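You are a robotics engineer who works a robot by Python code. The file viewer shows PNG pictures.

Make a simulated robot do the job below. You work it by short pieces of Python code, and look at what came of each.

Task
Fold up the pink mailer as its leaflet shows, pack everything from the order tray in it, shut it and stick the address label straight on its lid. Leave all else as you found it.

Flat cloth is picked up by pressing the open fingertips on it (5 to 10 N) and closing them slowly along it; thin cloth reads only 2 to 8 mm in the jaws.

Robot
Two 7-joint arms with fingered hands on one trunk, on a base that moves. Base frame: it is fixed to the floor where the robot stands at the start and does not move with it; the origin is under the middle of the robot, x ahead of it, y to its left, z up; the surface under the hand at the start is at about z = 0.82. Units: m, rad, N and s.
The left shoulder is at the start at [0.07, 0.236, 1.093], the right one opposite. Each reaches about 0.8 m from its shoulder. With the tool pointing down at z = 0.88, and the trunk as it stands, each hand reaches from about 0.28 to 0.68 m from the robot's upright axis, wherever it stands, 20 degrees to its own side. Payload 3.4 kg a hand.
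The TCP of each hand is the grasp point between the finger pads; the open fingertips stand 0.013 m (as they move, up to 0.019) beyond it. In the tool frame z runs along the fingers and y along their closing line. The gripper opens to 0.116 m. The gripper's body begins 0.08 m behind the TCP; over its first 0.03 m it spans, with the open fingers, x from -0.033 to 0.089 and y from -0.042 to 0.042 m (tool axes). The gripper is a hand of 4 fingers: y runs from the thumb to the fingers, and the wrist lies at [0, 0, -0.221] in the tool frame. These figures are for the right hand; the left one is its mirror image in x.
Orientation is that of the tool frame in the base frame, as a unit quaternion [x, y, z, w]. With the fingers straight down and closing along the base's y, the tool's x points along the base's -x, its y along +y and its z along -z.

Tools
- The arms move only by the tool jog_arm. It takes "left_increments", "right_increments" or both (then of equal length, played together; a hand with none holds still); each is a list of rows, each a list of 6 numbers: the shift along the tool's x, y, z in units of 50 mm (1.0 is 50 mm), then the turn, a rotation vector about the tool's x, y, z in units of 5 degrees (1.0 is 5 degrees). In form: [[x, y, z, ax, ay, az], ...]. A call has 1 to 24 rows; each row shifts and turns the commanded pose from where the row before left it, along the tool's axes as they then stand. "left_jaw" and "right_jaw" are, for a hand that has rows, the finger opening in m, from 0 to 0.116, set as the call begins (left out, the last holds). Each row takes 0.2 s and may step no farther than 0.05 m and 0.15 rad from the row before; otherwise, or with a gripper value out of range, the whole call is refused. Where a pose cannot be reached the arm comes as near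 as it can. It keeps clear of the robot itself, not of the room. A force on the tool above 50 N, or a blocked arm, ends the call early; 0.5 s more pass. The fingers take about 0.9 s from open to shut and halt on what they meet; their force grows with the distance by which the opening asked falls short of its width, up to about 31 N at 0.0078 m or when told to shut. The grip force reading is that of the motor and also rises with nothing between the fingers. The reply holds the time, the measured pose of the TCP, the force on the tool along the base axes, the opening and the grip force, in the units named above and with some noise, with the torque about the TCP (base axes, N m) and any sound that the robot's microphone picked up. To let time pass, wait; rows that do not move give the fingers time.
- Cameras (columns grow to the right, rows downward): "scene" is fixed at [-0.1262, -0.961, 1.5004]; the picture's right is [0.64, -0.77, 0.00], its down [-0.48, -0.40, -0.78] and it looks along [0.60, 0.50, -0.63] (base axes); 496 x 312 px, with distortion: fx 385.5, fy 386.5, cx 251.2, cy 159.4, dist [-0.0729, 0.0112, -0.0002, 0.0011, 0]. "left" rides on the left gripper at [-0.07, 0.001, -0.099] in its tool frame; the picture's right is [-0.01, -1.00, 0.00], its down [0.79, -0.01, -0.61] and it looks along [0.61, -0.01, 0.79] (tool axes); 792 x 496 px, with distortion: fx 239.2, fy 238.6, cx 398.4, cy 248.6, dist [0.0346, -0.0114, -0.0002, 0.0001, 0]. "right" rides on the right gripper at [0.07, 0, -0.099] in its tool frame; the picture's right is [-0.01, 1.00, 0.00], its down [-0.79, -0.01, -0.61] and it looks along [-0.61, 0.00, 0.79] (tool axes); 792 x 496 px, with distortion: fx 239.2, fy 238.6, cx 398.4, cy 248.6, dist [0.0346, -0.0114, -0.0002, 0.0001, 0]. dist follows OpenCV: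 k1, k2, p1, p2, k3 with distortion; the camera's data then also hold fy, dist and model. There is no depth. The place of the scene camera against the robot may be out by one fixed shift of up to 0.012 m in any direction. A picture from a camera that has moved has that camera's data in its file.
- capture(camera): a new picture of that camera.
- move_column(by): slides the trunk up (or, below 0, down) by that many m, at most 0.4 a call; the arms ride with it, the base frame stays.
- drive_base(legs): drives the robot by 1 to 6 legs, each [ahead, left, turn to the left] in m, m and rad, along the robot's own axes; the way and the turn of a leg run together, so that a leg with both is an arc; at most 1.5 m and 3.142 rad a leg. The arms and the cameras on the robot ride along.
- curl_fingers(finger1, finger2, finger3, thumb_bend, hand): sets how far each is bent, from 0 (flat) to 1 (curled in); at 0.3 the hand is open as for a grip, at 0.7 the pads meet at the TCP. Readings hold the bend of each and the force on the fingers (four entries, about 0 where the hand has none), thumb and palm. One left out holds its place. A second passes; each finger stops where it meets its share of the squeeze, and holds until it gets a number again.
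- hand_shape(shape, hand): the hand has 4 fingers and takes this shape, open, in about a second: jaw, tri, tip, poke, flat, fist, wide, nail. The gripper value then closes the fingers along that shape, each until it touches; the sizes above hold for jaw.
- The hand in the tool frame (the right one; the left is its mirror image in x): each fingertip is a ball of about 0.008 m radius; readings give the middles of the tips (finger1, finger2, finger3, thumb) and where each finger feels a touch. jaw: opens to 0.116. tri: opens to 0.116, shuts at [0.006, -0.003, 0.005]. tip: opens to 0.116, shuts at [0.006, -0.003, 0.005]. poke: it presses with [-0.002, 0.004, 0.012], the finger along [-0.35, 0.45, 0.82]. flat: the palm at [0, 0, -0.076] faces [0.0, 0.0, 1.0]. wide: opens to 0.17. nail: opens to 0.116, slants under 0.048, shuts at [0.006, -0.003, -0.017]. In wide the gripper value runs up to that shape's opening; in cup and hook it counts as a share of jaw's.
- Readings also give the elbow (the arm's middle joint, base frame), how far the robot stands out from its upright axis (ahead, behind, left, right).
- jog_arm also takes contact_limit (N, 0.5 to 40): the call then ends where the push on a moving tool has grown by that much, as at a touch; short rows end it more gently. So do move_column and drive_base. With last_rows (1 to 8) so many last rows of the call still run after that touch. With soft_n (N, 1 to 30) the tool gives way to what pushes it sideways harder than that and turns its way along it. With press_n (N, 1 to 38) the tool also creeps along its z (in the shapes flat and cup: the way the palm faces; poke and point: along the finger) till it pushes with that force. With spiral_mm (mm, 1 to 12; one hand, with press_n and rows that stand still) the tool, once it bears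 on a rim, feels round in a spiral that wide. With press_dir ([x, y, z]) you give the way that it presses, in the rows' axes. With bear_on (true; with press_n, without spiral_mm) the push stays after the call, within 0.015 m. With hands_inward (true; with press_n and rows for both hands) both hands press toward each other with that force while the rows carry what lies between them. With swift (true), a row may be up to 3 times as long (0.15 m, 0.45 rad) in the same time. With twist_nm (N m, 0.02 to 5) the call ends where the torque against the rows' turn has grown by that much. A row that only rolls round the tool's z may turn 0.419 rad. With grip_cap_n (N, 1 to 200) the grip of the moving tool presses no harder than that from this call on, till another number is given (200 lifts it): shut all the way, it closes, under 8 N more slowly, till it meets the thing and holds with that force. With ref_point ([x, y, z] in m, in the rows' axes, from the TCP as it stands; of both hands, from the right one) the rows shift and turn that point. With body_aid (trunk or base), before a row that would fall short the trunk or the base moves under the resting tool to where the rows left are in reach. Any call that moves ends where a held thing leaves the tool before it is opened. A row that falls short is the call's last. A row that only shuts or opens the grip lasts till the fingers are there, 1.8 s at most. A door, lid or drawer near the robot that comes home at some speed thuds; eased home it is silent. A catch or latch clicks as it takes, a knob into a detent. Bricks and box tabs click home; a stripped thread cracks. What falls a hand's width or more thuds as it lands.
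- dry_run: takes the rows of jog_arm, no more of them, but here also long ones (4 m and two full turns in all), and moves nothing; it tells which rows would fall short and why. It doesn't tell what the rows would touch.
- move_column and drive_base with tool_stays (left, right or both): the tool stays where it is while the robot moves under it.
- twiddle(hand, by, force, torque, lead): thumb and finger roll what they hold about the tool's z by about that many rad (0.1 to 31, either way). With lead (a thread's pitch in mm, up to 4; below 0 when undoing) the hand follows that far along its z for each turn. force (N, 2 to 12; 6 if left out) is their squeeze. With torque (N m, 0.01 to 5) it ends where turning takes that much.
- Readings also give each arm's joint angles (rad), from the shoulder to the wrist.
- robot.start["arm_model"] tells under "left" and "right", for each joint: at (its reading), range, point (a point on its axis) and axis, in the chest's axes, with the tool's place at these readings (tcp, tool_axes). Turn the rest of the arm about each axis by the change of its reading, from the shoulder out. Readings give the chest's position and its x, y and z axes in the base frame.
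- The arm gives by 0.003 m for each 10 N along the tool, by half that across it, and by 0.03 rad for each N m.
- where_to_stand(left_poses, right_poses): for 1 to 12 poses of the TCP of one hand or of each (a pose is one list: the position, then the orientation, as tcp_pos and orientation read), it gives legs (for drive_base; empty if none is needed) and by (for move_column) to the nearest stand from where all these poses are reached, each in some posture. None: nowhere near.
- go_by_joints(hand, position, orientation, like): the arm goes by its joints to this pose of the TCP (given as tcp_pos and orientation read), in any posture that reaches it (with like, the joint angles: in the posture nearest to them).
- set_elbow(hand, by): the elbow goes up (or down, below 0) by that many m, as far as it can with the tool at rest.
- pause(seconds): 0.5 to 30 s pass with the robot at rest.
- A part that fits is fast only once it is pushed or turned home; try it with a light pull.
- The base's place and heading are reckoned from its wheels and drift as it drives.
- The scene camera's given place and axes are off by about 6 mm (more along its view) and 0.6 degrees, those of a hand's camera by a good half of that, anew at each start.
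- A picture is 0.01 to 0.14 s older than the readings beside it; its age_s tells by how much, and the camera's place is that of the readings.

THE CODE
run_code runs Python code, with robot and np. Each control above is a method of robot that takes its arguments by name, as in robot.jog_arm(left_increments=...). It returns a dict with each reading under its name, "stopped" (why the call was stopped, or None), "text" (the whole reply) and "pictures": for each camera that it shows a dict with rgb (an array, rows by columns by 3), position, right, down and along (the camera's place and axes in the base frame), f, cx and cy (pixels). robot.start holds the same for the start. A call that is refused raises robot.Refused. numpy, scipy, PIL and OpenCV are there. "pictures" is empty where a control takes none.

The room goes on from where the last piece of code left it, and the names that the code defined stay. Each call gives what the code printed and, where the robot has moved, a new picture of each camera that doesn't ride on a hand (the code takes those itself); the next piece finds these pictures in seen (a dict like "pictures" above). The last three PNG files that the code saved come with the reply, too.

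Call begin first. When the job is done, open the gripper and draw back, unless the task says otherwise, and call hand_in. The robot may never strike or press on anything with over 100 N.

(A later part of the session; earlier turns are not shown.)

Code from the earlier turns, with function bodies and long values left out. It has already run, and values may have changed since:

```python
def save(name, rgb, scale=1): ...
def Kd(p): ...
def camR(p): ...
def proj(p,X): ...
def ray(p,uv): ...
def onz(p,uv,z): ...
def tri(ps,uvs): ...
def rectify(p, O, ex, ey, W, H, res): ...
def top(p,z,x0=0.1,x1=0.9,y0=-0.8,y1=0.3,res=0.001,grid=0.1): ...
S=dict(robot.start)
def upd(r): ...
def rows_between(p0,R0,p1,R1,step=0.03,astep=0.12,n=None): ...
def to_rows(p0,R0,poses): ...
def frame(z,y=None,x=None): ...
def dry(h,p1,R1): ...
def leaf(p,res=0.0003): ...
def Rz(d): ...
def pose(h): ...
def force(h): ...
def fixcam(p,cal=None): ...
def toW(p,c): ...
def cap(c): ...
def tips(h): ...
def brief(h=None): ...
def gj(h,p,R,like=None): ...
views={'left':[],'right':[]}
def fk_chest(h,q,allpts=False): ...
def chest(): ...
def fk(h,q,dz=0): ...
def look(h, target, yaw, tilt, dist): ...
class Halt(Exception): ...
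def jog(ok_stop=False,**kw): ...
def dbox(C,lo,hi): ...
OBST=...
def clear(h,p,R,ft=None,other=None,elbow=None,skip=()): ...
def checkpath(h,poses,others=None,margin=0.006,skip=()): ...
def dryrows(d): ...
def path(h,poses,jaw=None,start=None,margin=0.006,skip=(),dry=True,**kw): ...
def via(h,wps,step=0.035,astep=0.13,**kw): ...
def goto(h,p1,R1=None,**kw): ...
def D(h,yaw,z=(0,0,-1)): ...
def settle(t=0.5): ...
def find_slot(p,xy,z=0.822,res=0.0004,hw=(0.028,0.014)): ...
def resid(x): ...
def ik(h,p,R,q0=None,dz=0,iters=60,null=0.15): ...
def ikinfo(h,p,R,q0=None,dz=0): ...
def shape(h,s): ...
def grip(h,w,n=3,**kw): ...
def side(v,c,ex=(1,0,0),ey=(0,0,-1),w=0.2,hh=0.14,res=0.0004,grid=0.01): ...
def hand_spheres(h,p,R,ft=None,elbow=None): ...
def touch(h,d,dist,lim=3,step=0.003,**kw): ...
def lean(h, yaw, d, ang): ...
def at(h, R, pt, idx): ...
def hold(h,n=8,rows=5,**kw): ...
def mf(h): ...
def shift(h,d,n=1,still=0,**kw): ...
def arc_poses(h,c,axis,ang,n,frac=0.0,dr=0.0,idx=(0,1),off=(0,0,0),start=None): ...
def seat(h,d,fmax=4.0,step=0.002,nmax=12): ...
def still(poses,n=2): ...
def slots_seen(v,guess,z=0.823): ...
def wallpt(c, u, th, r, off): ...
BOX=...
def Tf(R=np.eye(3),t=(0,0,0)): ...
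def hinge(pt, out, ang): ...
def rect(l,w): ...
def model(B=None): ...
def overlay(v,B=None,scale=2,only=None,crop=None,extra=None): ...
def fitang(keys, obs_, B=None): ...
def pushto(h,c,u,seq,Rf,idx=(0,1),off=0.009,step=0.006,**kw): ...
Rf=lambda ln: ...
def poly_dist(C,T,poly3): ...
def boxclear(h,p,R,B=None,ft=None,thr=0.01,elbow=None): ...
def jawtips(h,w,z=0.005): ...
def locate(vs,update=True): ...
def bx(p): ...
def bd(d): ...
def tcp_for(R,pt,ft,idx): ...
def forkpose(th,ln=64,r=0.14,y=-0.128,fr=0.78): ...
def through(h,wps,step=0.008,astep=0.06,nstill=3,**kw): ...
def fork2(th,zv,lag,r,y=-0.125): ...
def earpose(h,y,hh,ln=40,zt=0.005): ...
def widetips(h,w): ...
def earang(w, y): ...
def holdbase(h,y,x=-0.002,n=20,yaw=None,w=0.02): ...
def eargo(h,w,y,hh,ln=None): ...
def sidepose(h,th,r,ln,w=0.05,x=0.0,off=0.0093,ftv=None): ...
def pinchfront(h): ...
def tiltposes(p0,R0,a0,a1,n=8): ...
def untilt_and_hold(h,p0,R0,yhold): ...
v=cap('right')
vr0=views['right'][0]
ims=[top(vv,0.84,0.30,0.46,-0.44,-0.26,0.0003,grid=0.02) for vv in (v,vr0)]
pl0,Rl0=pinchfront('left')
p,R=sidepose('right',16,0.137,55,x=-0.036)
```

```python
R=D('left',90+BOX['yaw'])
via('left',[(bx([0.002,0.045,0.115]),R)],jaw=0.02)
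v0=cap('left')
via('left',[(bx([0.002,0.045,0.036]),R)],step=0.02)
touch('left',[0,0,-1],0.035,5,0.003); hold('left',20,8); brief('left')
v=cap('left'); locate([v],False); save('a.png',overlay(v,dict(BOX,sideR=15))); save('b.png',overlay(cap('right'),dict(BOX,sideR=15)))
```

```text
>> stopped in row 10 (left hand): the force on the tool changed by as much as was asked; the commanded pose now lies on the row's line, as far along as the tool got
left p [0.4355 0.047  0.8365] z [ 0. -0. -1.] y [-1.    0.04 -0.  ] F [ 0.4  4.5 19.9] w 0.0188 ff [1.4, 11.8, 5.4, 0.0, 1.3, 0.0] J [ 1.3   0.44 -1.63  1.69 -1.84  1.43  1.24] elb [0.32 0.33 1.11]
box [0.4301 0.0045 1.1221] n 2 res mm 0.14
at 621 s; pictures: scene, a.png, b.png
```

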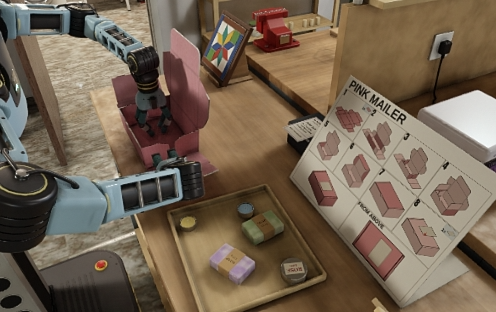

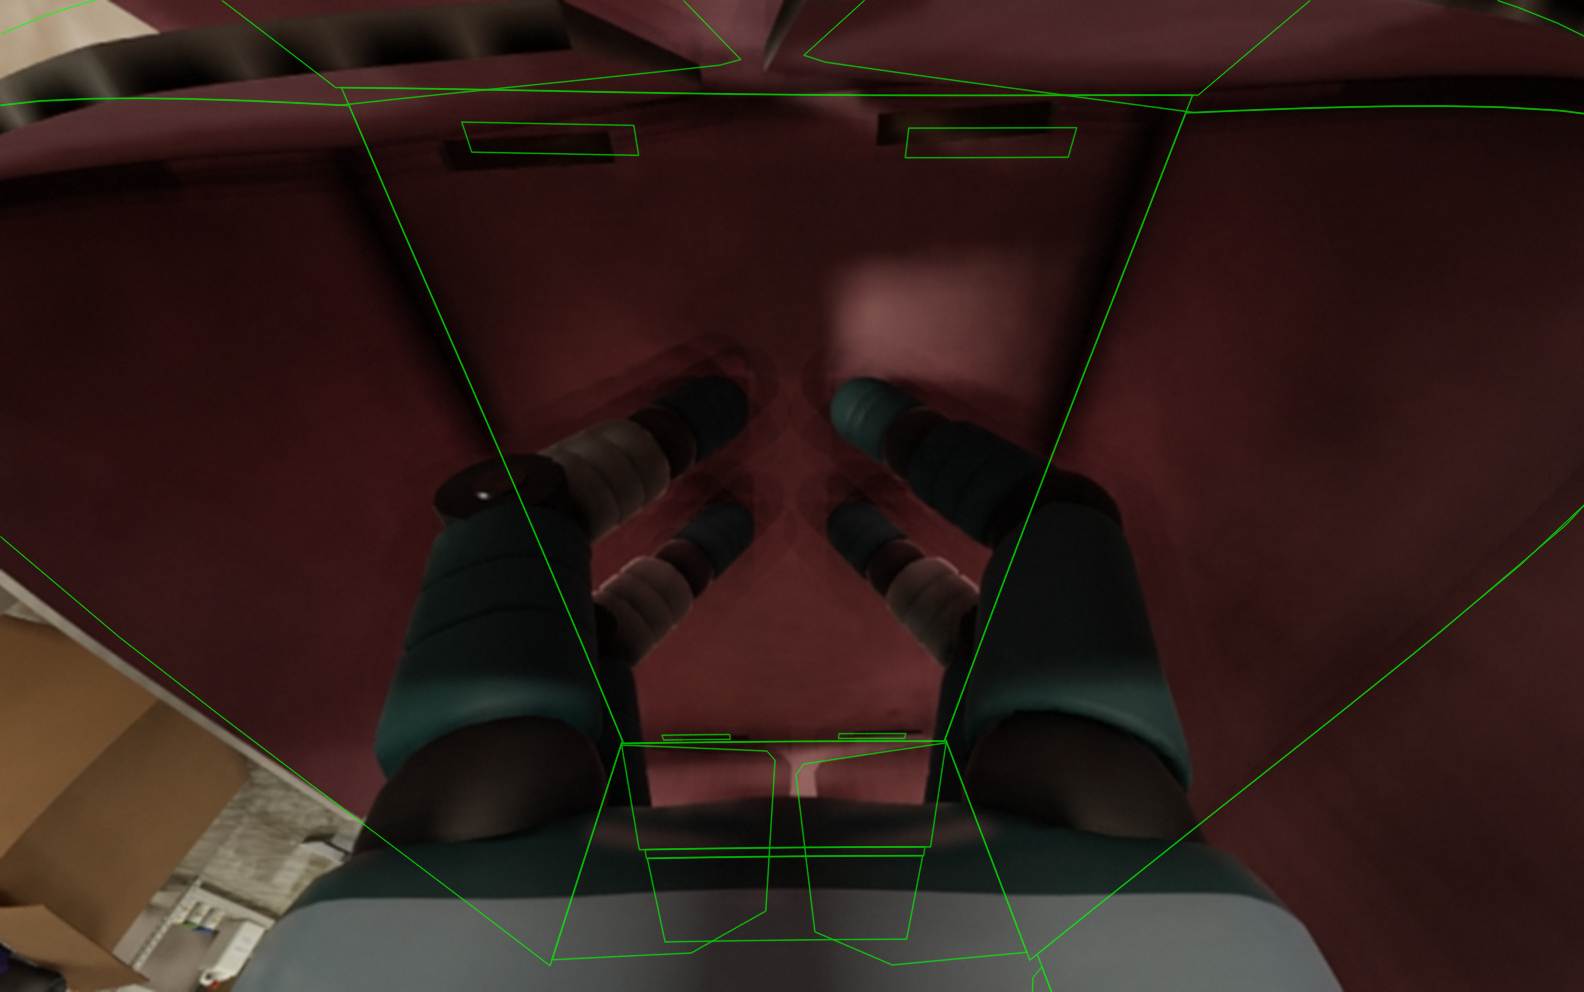

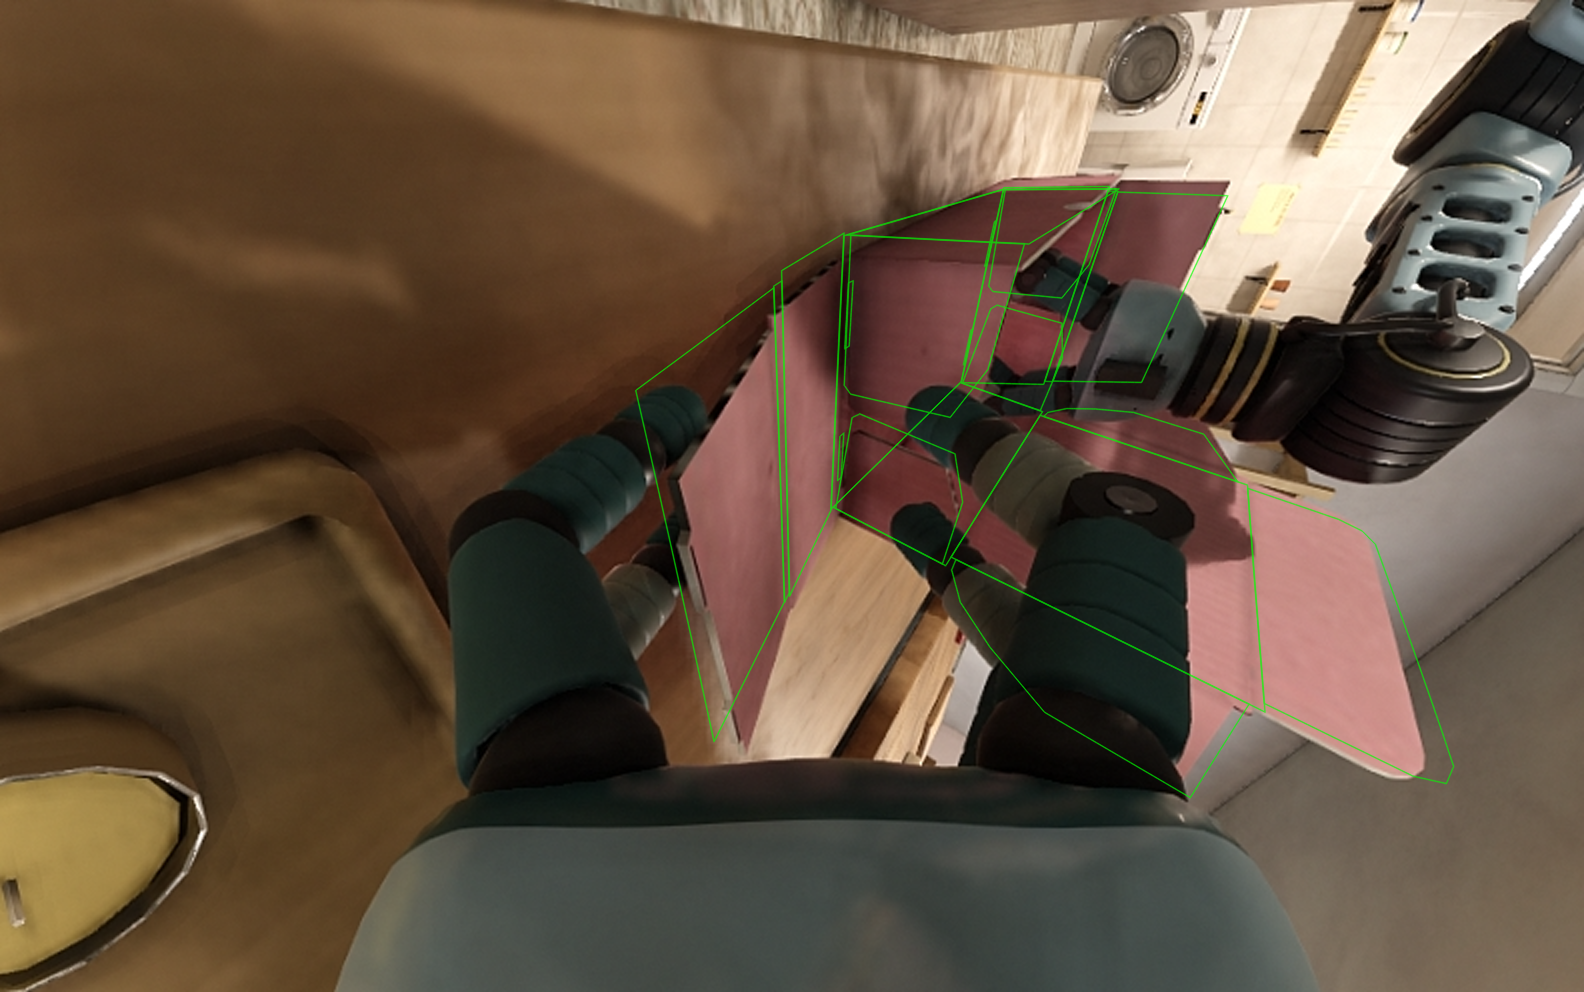

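```python
BOX.update(x=0.4305,y=0.0045,yaw=1.1)
ims=[]
for th,r_,ln,x_ in [(24,0.125,48,-0.035),(36,0.112,40,-0.025),(50,0.10,30,-0.015),(70,0.096,16,-0.01),(82,0.094,10,-0.01),(92,0.094,6,-0.01)]:
    through('right',[sidepose('right',th,r_,ln,x=x_)],step=0.006,margin=0.003); print(th,mf('right').round(1),mf('left').round(1),S['right_finger forces'][:5],S['right_joint angles'][6])
    ims.append(overlay(cap('right'),dict(BOX,sideR=th),scale=1,crop=(170,0,690,400)))
    if np.linalg.norm(mf('right'))>7: break
while len(ims)<6: ims.append(ims[0]*0)
save('a.png',np.vstack([np.hstack(ims[0:3]),np.hstack(ims[3:6])]))
save('b.png',overlay(cap('right'),dict(BOX,sideR=90)))
```

```text
24 [-0.5 -0.6 -0.9] [ 0.8  2.1 20.1] [0.1, 0.1, 0.1, 0.0, 0.8] 1.691
36 [-0.2 -1.6 -0.5] [ 0.1  1.2 20.5] [0.1, 0.0, 0.8, 0.1, 0.5] 1.972
50 [-0.5 -1.3 -0.5] [ 1.9  2.3 20.4] [0.0, 0.1, 0.7, 0.0, 0.9] 2.309
70 [-1.1 -1.6 -0.3] [ 1.8  1.9 20.5] [0.0, 0.0, 0.5, 0.0, 0.9] 2.602
82 [-0.5 -1.5  0.3] [ 2.5  1.6 20.5] [0.1, 0.0, 0.5, 0.0, 0.6] 2.723
92 [-0.2 -1.1 -0. ] [ 2.   1.1 20.7] [0.0, 0.1, 0.4, 0.0, 0.5] 2.782
at 634 s; pictures: scene, a.png, b.png
```

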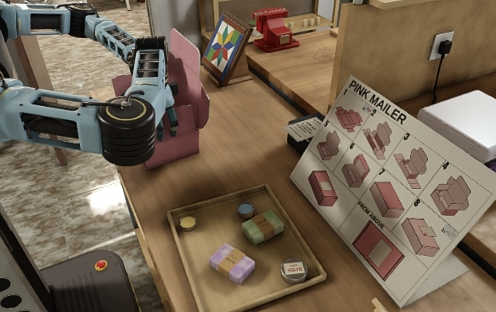

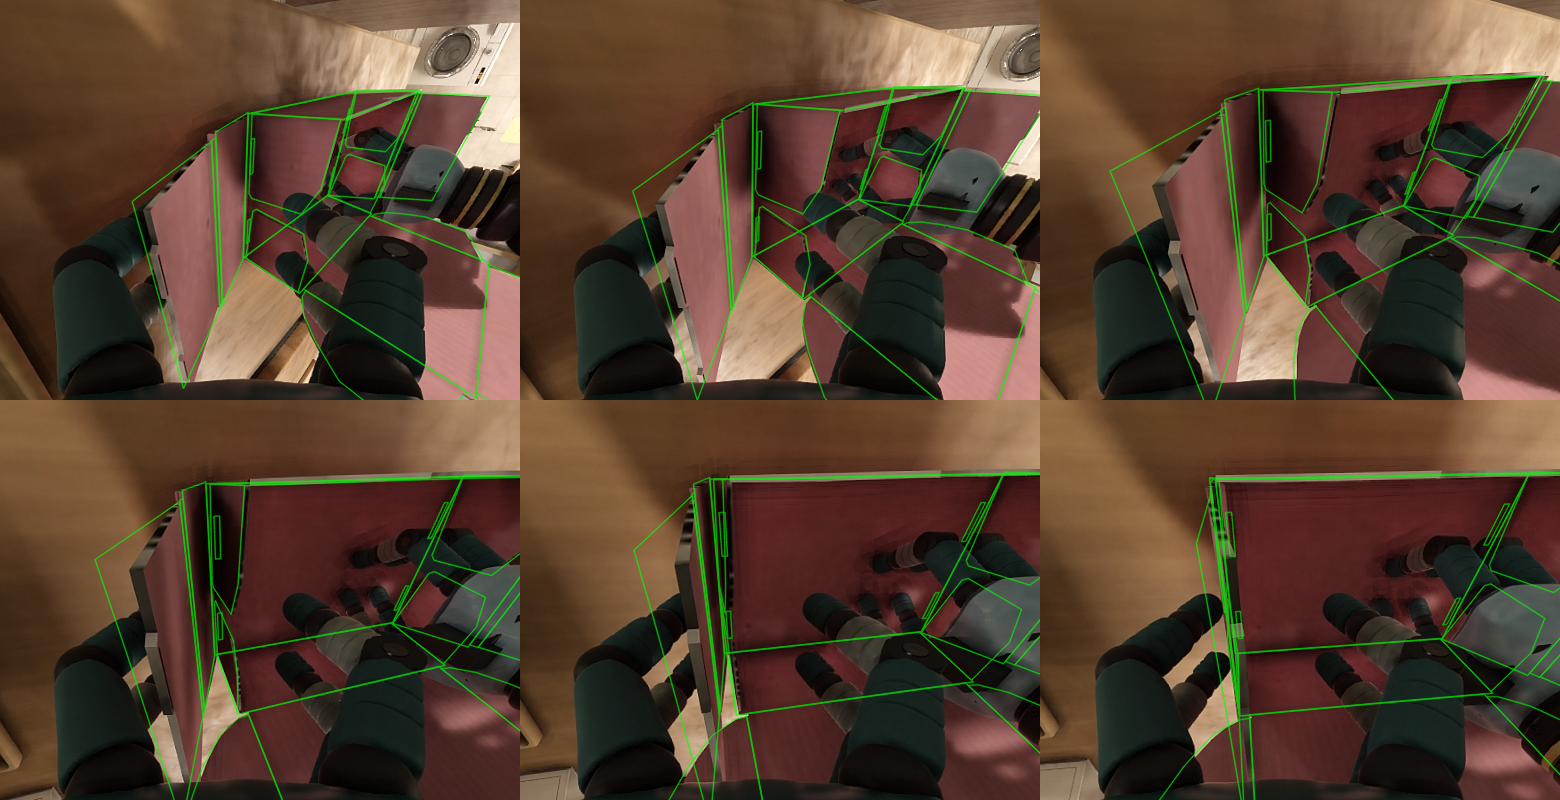

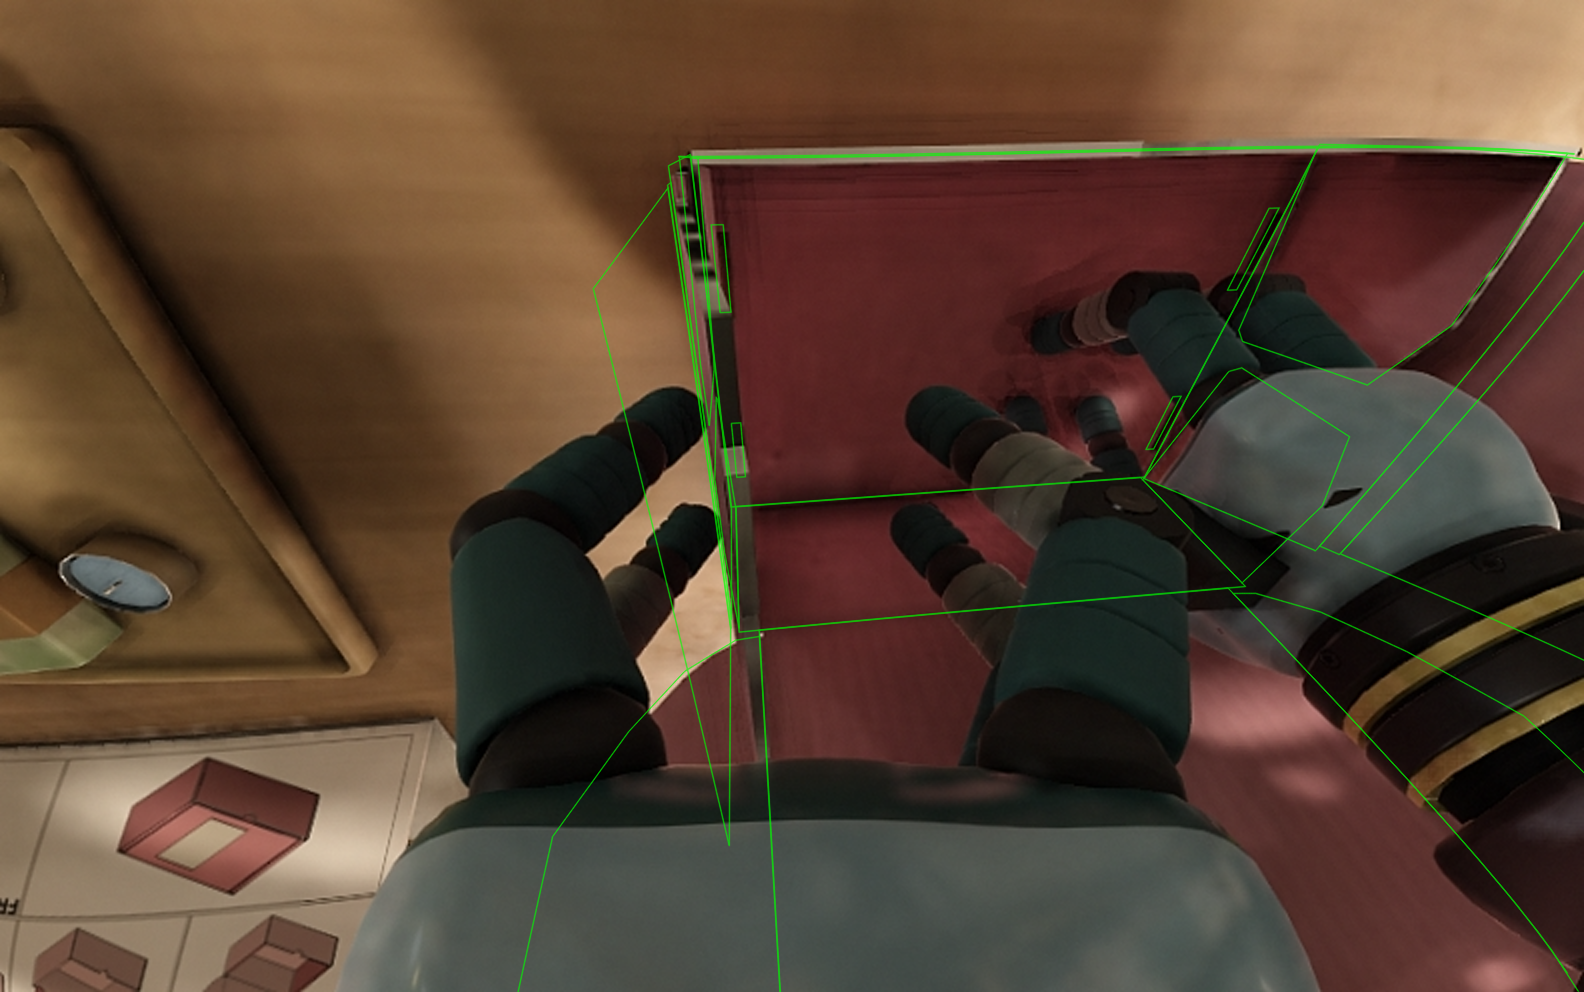

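```python
through('right',[sidepose('right',th,r_,ln,x=-0.01) for th,r_,ln in [(75,0.096,14),(55,0.10,28),(48,0.105,32),(48,0.19,32)]],step=0.01,nstill=0)
BOX.update(sideR=60,stripR=2,inR=2)
def flapball(phi,r):
    a=np.deg2rad(phi);piv=np.array([0.118,0.075]) if phi<=90 else np.array([0.111,0.075])
    if phi>90: r=r-0.007
    return piv+r*np.array([-np.sin(a),np.cos(a)])+0.0093*np.array([np.cos(a),np.sin(a)])
def rollpose(h,uh,ln,w,x=-0.004):
    s=1 if h=='left' else -1
    R=lean(h,180+BOX['yaw'],bd([0,-s,0]),ln)
    return tcp_for(R,bx([x,s*uh[0],uh[1]]),jawtips(h,w),(0,1)),R
def rollstate(n,phi,side=90): return dict(BOX,**{'side'+n:side,'strip'+n:min(phi,90),'in'+n:max(phi-90,0)})
WR=0.056;dR=WR+0.016
def lean_for(uh,d=dR,uo=0.1272): return np.rad2deg(np.arccos(min((uo-uh[0])/d,1)))
RS=[]
for phi,r_ in [(0,0.062),(20,0.062),(45,0.06),(70,0.057),(90,0.056),(105,0.057),(120,0.059)]:
    uh=flapball(phi,r_);ln=min(lean_for(uh),35); RS.append((phi,uh,ln))
    p,R=rollpose('right',uh,ln,WR); q=ikinfo('right',p,R)
    print('  ',phi,uh,round(ln),boxclear('right',p,R,rollstate('R',phi),jawtips('right',WR),thr=0.008),{k:(round(float(a),3),b_) for k,(a,b_) in clear('right',p,R,jawtips('right',WR)).items() if a<0.03})
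for w,uh,ln in [(0.04,(0.0715,0.038),6),(0.01,(0.1017,0.028),4)]:
    p,R=rollpose('right',uh,ln,w); ikinfo('right',p,R); print(clear('right',p,R,jawtips('right',w))['other'])
save('a.png',overlay(cap('right')))
```

```text
right err 0.0000 q [ 1.13  1.16 -1.24  1.96 -1.28  1.16  2.22] margin 0.55 j4 elb [ 0.2  -0.47  1.13]
   0 [0.1273 0.137 ] 35 {'inR': (0.0001, 'tip')} {}
right err 0.0000 q [ 1.14  1.11 -1.26  1.97 -1.32  1.15  2.29] margin 0.54 j4 elb [ 0.21 -0.47  1.13]
   20 [0.1055 0.1364] 35 {'inR': (0.0001, 'tip')} {}
right err 0.0000 q [ 1.14  1.04 -1.28  1.97 -1.38  1.11  2.35] margin 0.55 j4 elb [ 0.22 -0.46  1.12]
   45 [0.0821 0.124 ] 35 {'inR': (0.0001, 'tip')} {}
right err 0.0000 q [ 1.12  0.99 -1.32  1.95 -1.45  1.08  2.38] margin 0.56 j4 elb [ 0.23 -0.45  1.11]
   70 [0.0676 0.1032] 34 {'earBR': (0.0001, 'tip'), 'earFR': (0.0006, 'tip'), 'sideR': (-0.0, 'tip'), 'stripR': (0.0061, 'tip'), 'inR': (0.0001, 'tip')} {}
right err 0.0000 q [ 1.17  0.9  -1.37  1.94 -1.59  1.19  2.52] margin 0.48 j7 elb [ 0.25 -0.43  1.11]
   90 [0.062  0.0843] 25 {'earBR': (0.0002, 'tip'), 'earFR': (0.0006, 'tip'), 'sideR': (0.0, 'tip'), 'inR': (0.0001, 'tip')} {}
right err 0.0000 q [ 1.2   0.86 -1.42  1.93 -1.64  1.21  2.57] margin 0.43 j7 elb [ 0.26 -0.42  1.11]
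   105 [0.0603 0.071 ] 22 {'earBR': (0.0002, 'tip'), 'earFR': (0.0006, 'tip'), 'sideR': (-0.0, 'tip'), 'inR': (0.0001, 'tip')} {}
right err 0.0000 q [ 1.14  0.88 -1.41  1.91 -1.65  1.16  2.52] margin 0.48 j7 elb [ 0.25 -0.43  1.1 ]
   120 [0.0613 0.0571] 24 {'earBR': (0.0003, 'tip'), 'earFR': (0.0006, 'tip'), 'sideR': (0.0, 'tip'), 'inR': (0.0001, 'tip')} {}
right err 0.0000 q [ 1.14  0.68 -1.38  1.87 -1.87  1.49  2.7 ] margin 0.30 j7 elb [ 0.28 -0.38  1.09]
(np.float64(0.03932794386922661), 'f/lump')
right err 0.0000 q [ 1.12  0.7  -1.38  1.87 -1.89  1.51  2.68] margin 0.32 j7 elb [ 0.28 -0.39  1.09]
(np.float64(0.06196657708271629), 'palm/lump')
at 638 s; pictures: scene, a.png
```

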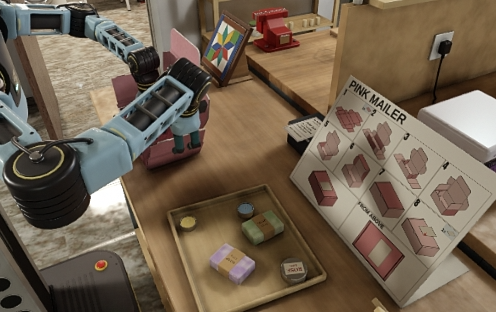

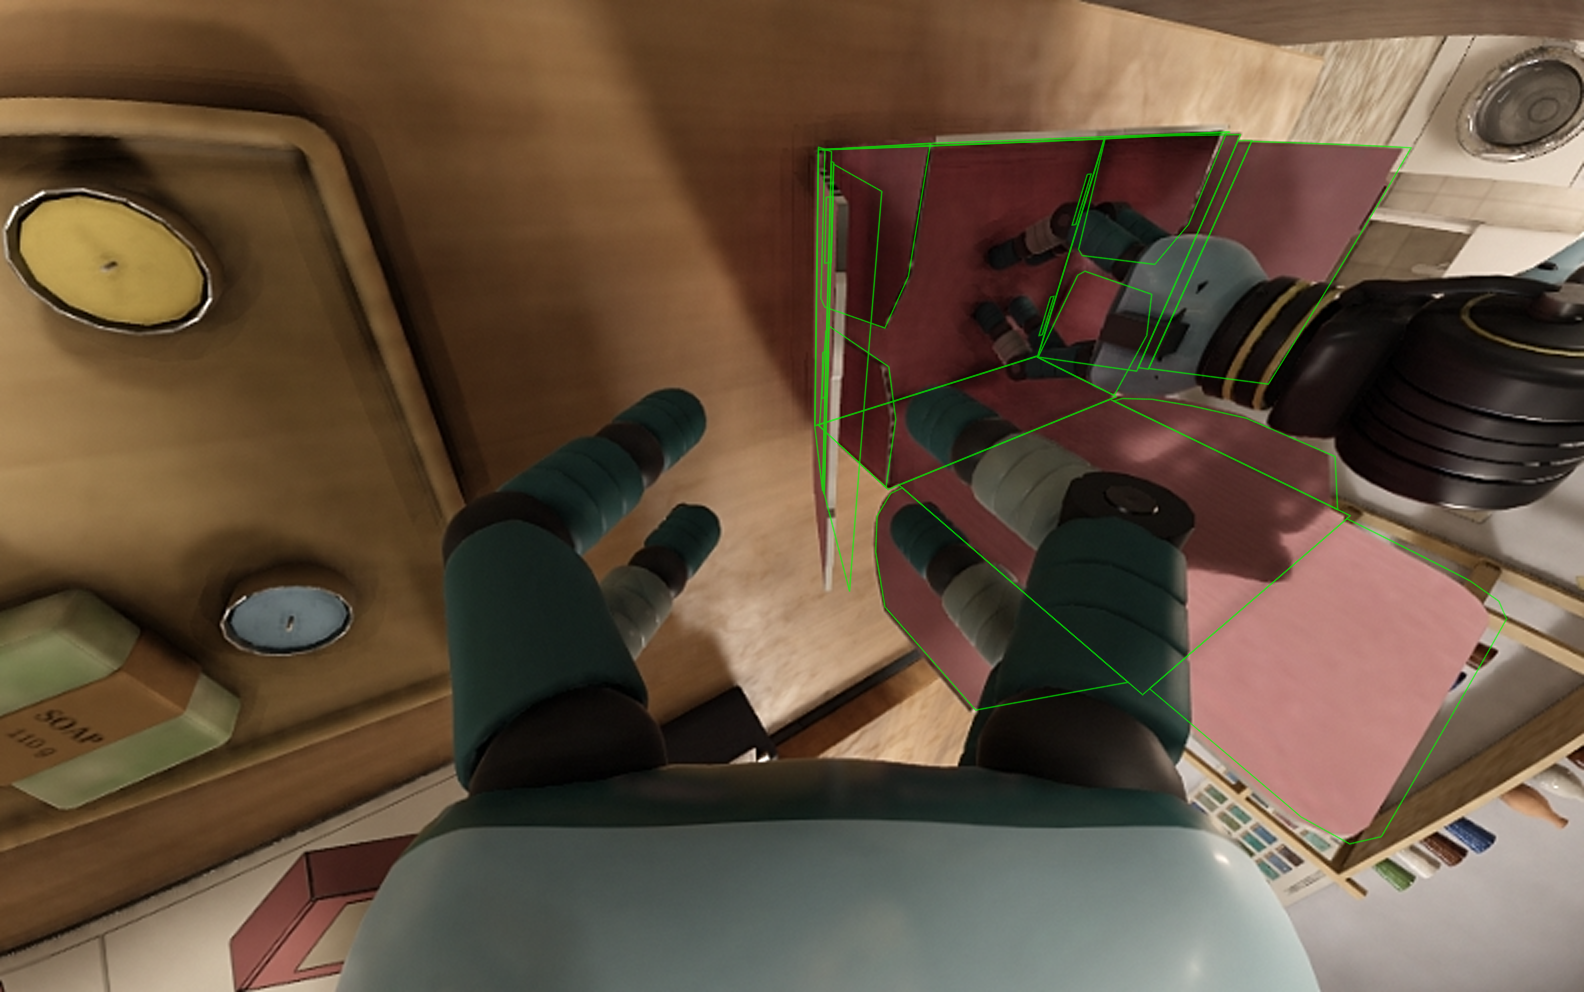

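```python
grip('right',WR,3)
via('right',[rollpose('right',(0.235,0.16),35,WR),rollpose('right',(0.235,0.113),35,WR)],step=0.02)
through('right',[rollpose('right',uh,35,WR) for uh in [(0.2,0.112),(0.17,0.125),(0.145,0.133)]],nstill=0)
ims=[]
def rollstep(h,phi,uh,ln,w,**kw):
    n='L' if h=='left' else 'R';o='right' if h=='left' else 'left'
    for k in range(3):
        r=through(h,[rollpose(h,uh,ln,w)],step=0.005,ok_stop=True,**kw)
        if not r['stopped']: break
        if 'held thing' not in r['stopped']: raise Halt(r['stopped'])
    print(phi,mf(h).round(1),mf(o).round(1),S[h+'_grip_width'],S[h+'_finger forces'][:5])
    v=cap(h); ims.append(overlay(v,rollstate(n,phi),scale=1,only=['side','strip','in','front','back'],crop=(140,0,660,400)))
    return v
def sheet(name,ims,nc=3,sc=1):
    ims=list(ims)
    while len(ims)%nc: ims.append(ims[0]*0)
    save(name,np.vstack([np.hstack(ims[i:i+nc]) for i in range(0,len(ims),nc)]),sc)
for phi,uh,ln in RS[:5]:
    v=rollstep('right',phi,uh,ln,WR)
    if np.linalg.norm(mf('right'))>9: break
sheet('a.png',ims); save('b.png',v['rgb'],2)
```

```text
0 [-0.1 -0.6 -0.1] [ 1.2  1.7 21.4] 0.0556 [0.6, 0.1, 0.1, 0.1, 0.0]
20 [ 0.1 -1.5 -0.1] [ 1.2  1.6 20.8] 0.0555 [1.3, 0.1, 0.0, 0.1, 0.0]
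45 [ 0.2 -2.   1.2] [ 1.4  1.6 19.4] 0.056 [1.8, 0.5, 0.0, 0.1, 0.0]
70 [ 0.  -1.3  1.8] [ 0.2  1.4 21.1] 0.0558 [0.8, 1.0, 0.1, 0.1, 0.0]
90 [ 0.6 -0.4  2. ] [ 0.8  0.7 19.4] 0.0562 [0.6, 0.8, 0.1, 0.0, 0.0]
at 654 s; pictures: scene, a.png, b.png
```

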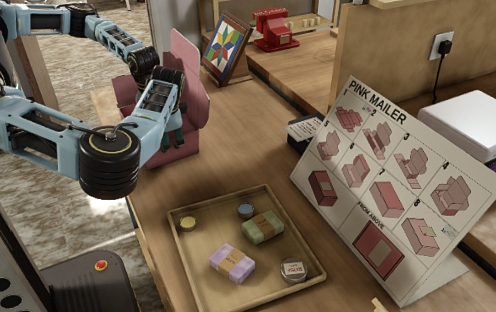

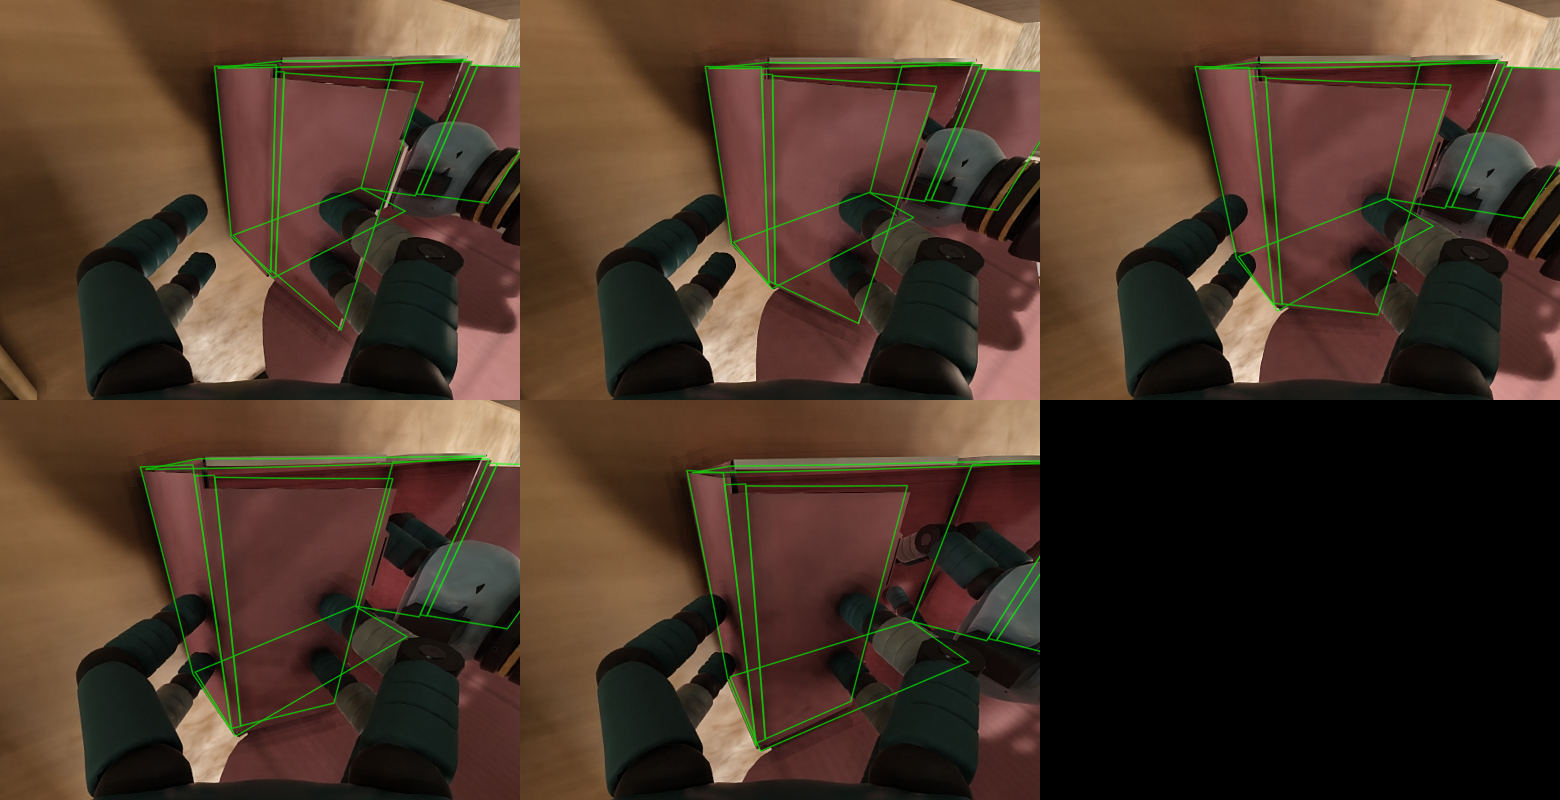

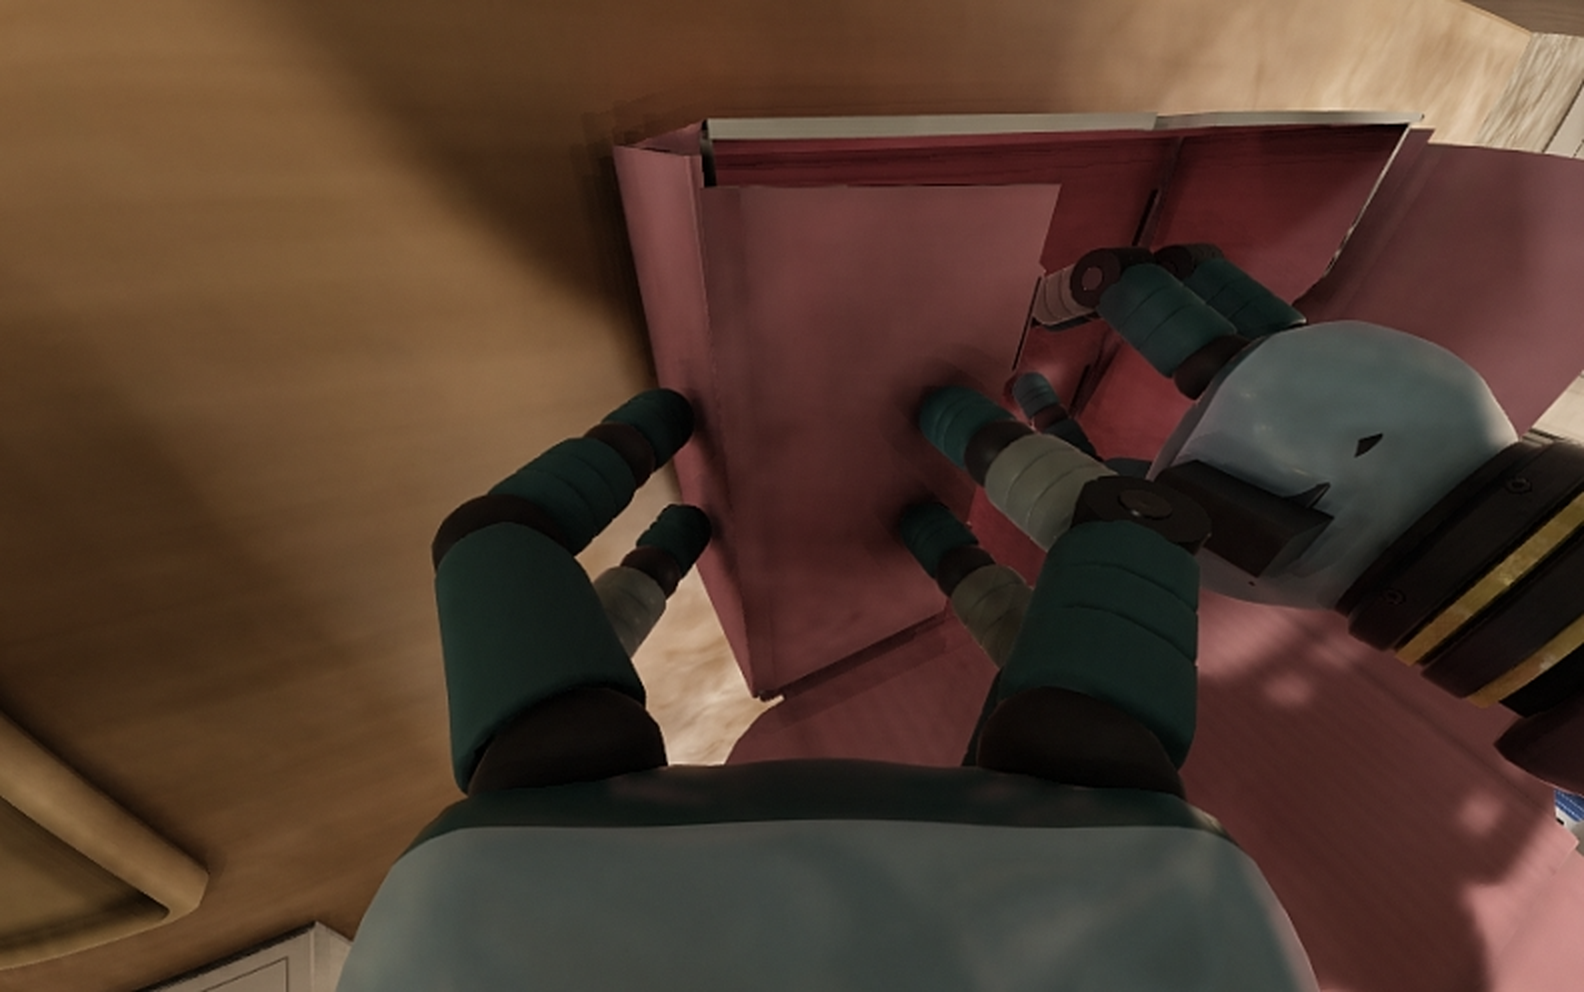

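```python
ims=[]
for phi,uh,ln in RS[5:]:
    v=rollstep('right',phi,uh+[-0.001,0],ln,WR)
    if np.linalg.norm(mf('right'))>9: break
uh=flapball(130,0.064); print(uh,lean_for(uh))
v=rollstep('right',130,np.array([0.059,0.046]),16,WR)
sheet('a.png',ims); save('b.png',v['rgb'],2); print(tips('right'))
```

```text
105 [ 0.6 -0.7  2.3] [ 0.   0.9 19.9] 0.0556 [1.2, 0.7, 0.0, 0.1, 0.0]
120 [ 0.4 -0.4  2.1] [ 0.2  0.8 19.6] 0.0566 [0.5, 1.2, 0.1, 0.1, 0.1]
[0.0614 0.0455] 23.868212775831495
130 [0.1 0.1 2.1] [ 0.9  0.8 20. ] 0.0557 [0.6, 1.2, 0.0, 0.0, 0.1]
[[ 0.4075 -0.0553  0.8686]
 [ 0.4457 -0.0548  0.8688]
 [ 0.4467 -0.1245  0.8495]
 [ 0.4099 -0.125   0.85  ]]
at 659 s; pictures: scene, a.png, b.png
```

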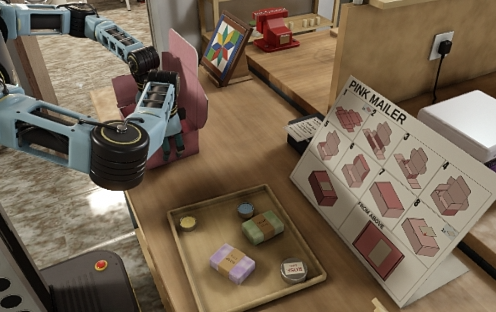

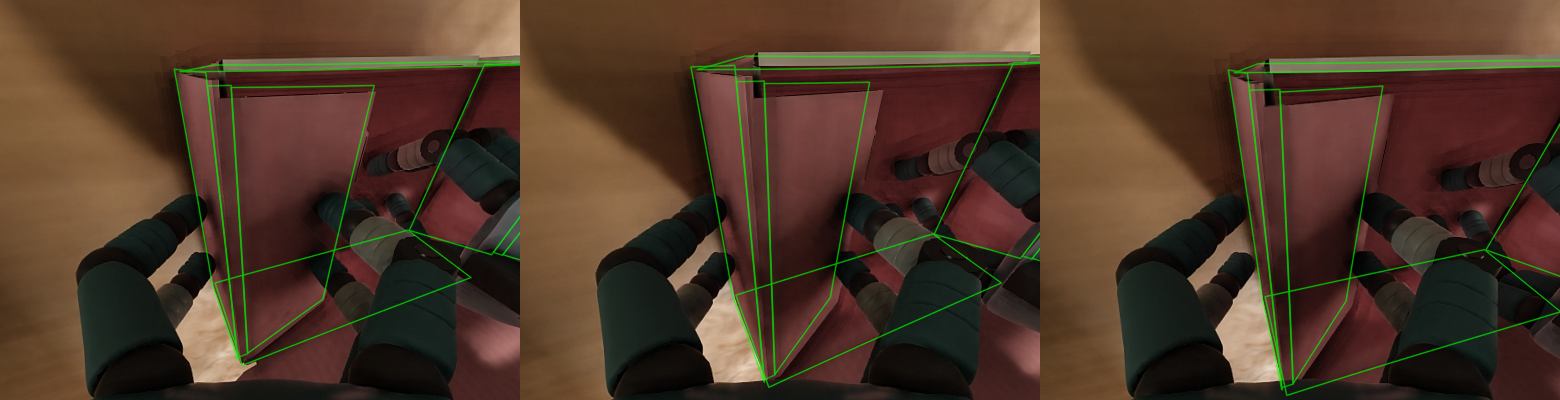

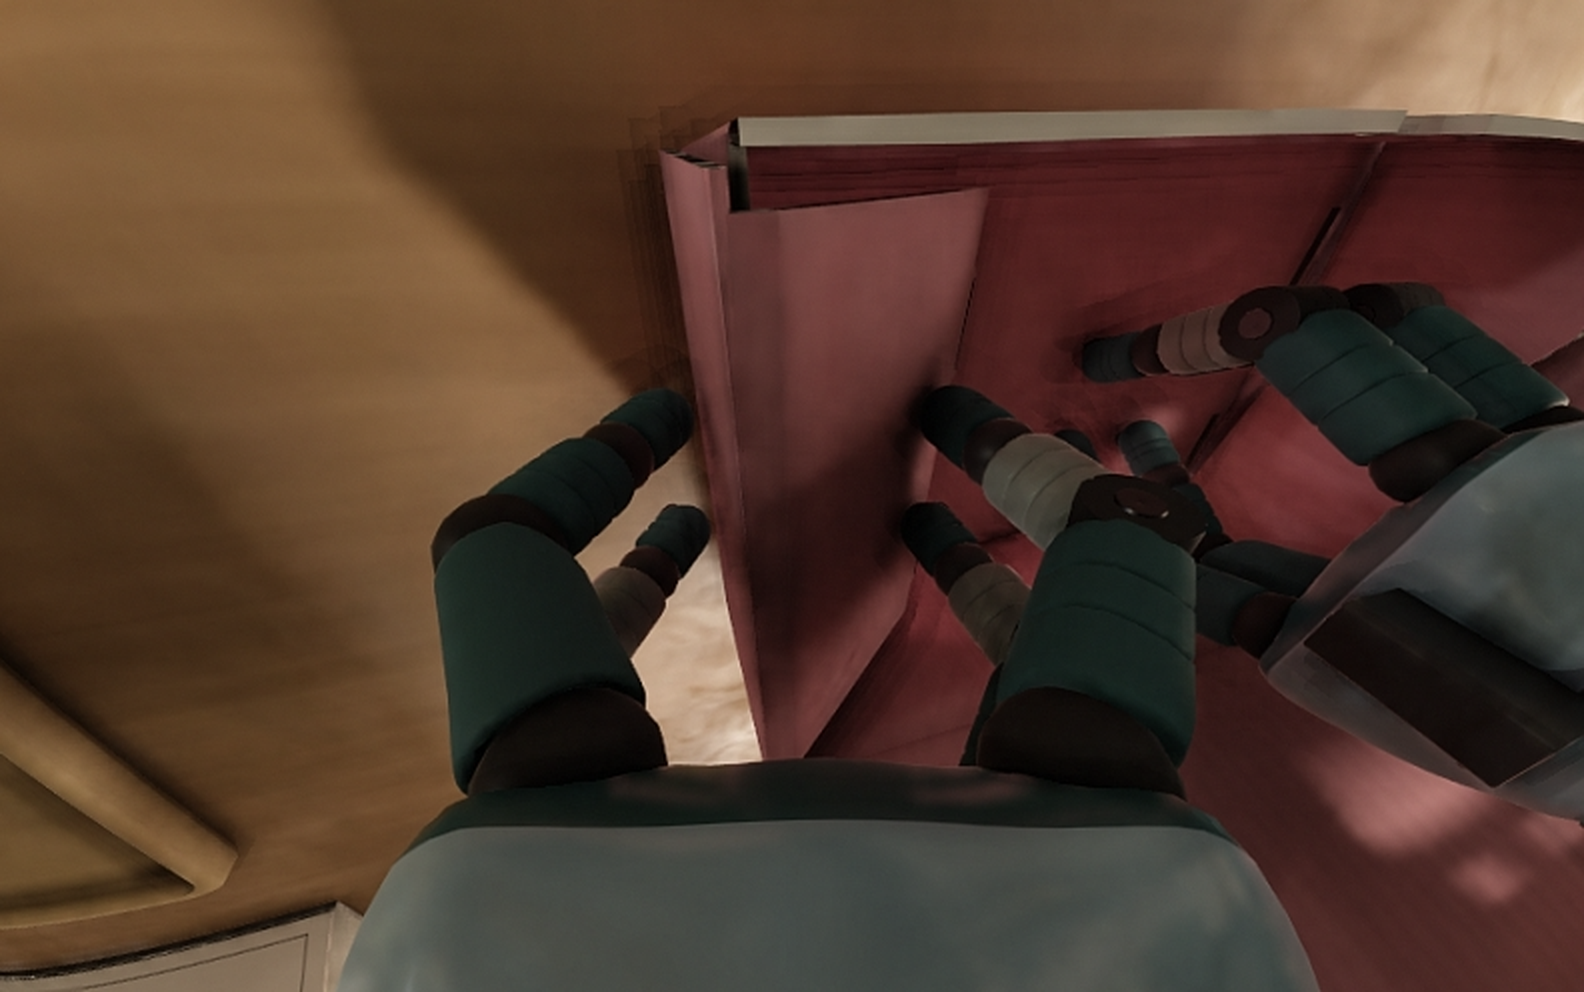

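```python
ims=[]
def gripok(h,w,n=3,**kw):
    for k in range(3):
        r=grip(h,w,n,ok_stop=True,**kw)
        if not r['stopped']: return r
        if 'held thing' not in r['stopped']: raise Halt(r['stopped'])
def closestep(h,phi,w,hh,ln,**kw):
    gripok(h,w,**kw); wa=S[h+'_grip_width']
    u=0.1275-(wa+0.016)*np.cos(np.deg2rad(ln))
    print('   asked',w,'got',wa,mf(h).round(1),S[h+'_finger forces'][:5])
    return rollstep(h,phi,np.array([u,hh]),ln,wa)
for phi,w,hh,ln in [(138,0.048,0.040,8),(148,0.038,0.036,5),(160,0.028,0.032,4)]:
    v=closestep('right',phi,w,hh,ln)
    if np.linalg.norm(mf('right'))>12: break
sheet('a.png',ims); save('b.png',v['rgb'],2); print(tips('right'))
```

```text
asked 0.048 got 0.0464 [ 0.2 -1.6  0.6] [0.5, 0.9, 1.0, 0.0, 1.3]
  >> stopped in row 6 (right hand): the held thing left the tool; the commanded pose is now the measured one
138 [0.5 1.4 0.5] [-0.1 -0.4 19.9] 0.049 [0.5, 0.7, 0.0, 0.0, 0.0]
   asked 0.038 got 0.0363 [ 0.5 -3.8  0.4] [1.0, 1.0, 4.0, 0.0, 3.3]
148 [ 1.3 -2.8  0.9] [ 0.1  1.3 20.2] 0.0393 [0.7, 0.8, 0.9, 0.0, 0.8]
   asked 0.028 got 0.0291 [ 0.4 -8.7  0.1] [0.1, 0.1, 5.7, 0.0, 5.1]
160 [-0.9 -6.1  5.2] [-0.2  2.7 19.3] 0.0272 [0.9, 0.8, 3.2, 0.0, 3.3]
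[[ 0.409  -0.0786  0.8573]
 [ 0.4469 -0.0771  0.858 ]
 [ 0.4482 -0.1184  0.8544]
 [ 0.4112 -0.118   0.8537]]
at 671 s; pictures: scene, a.png, b.png
```

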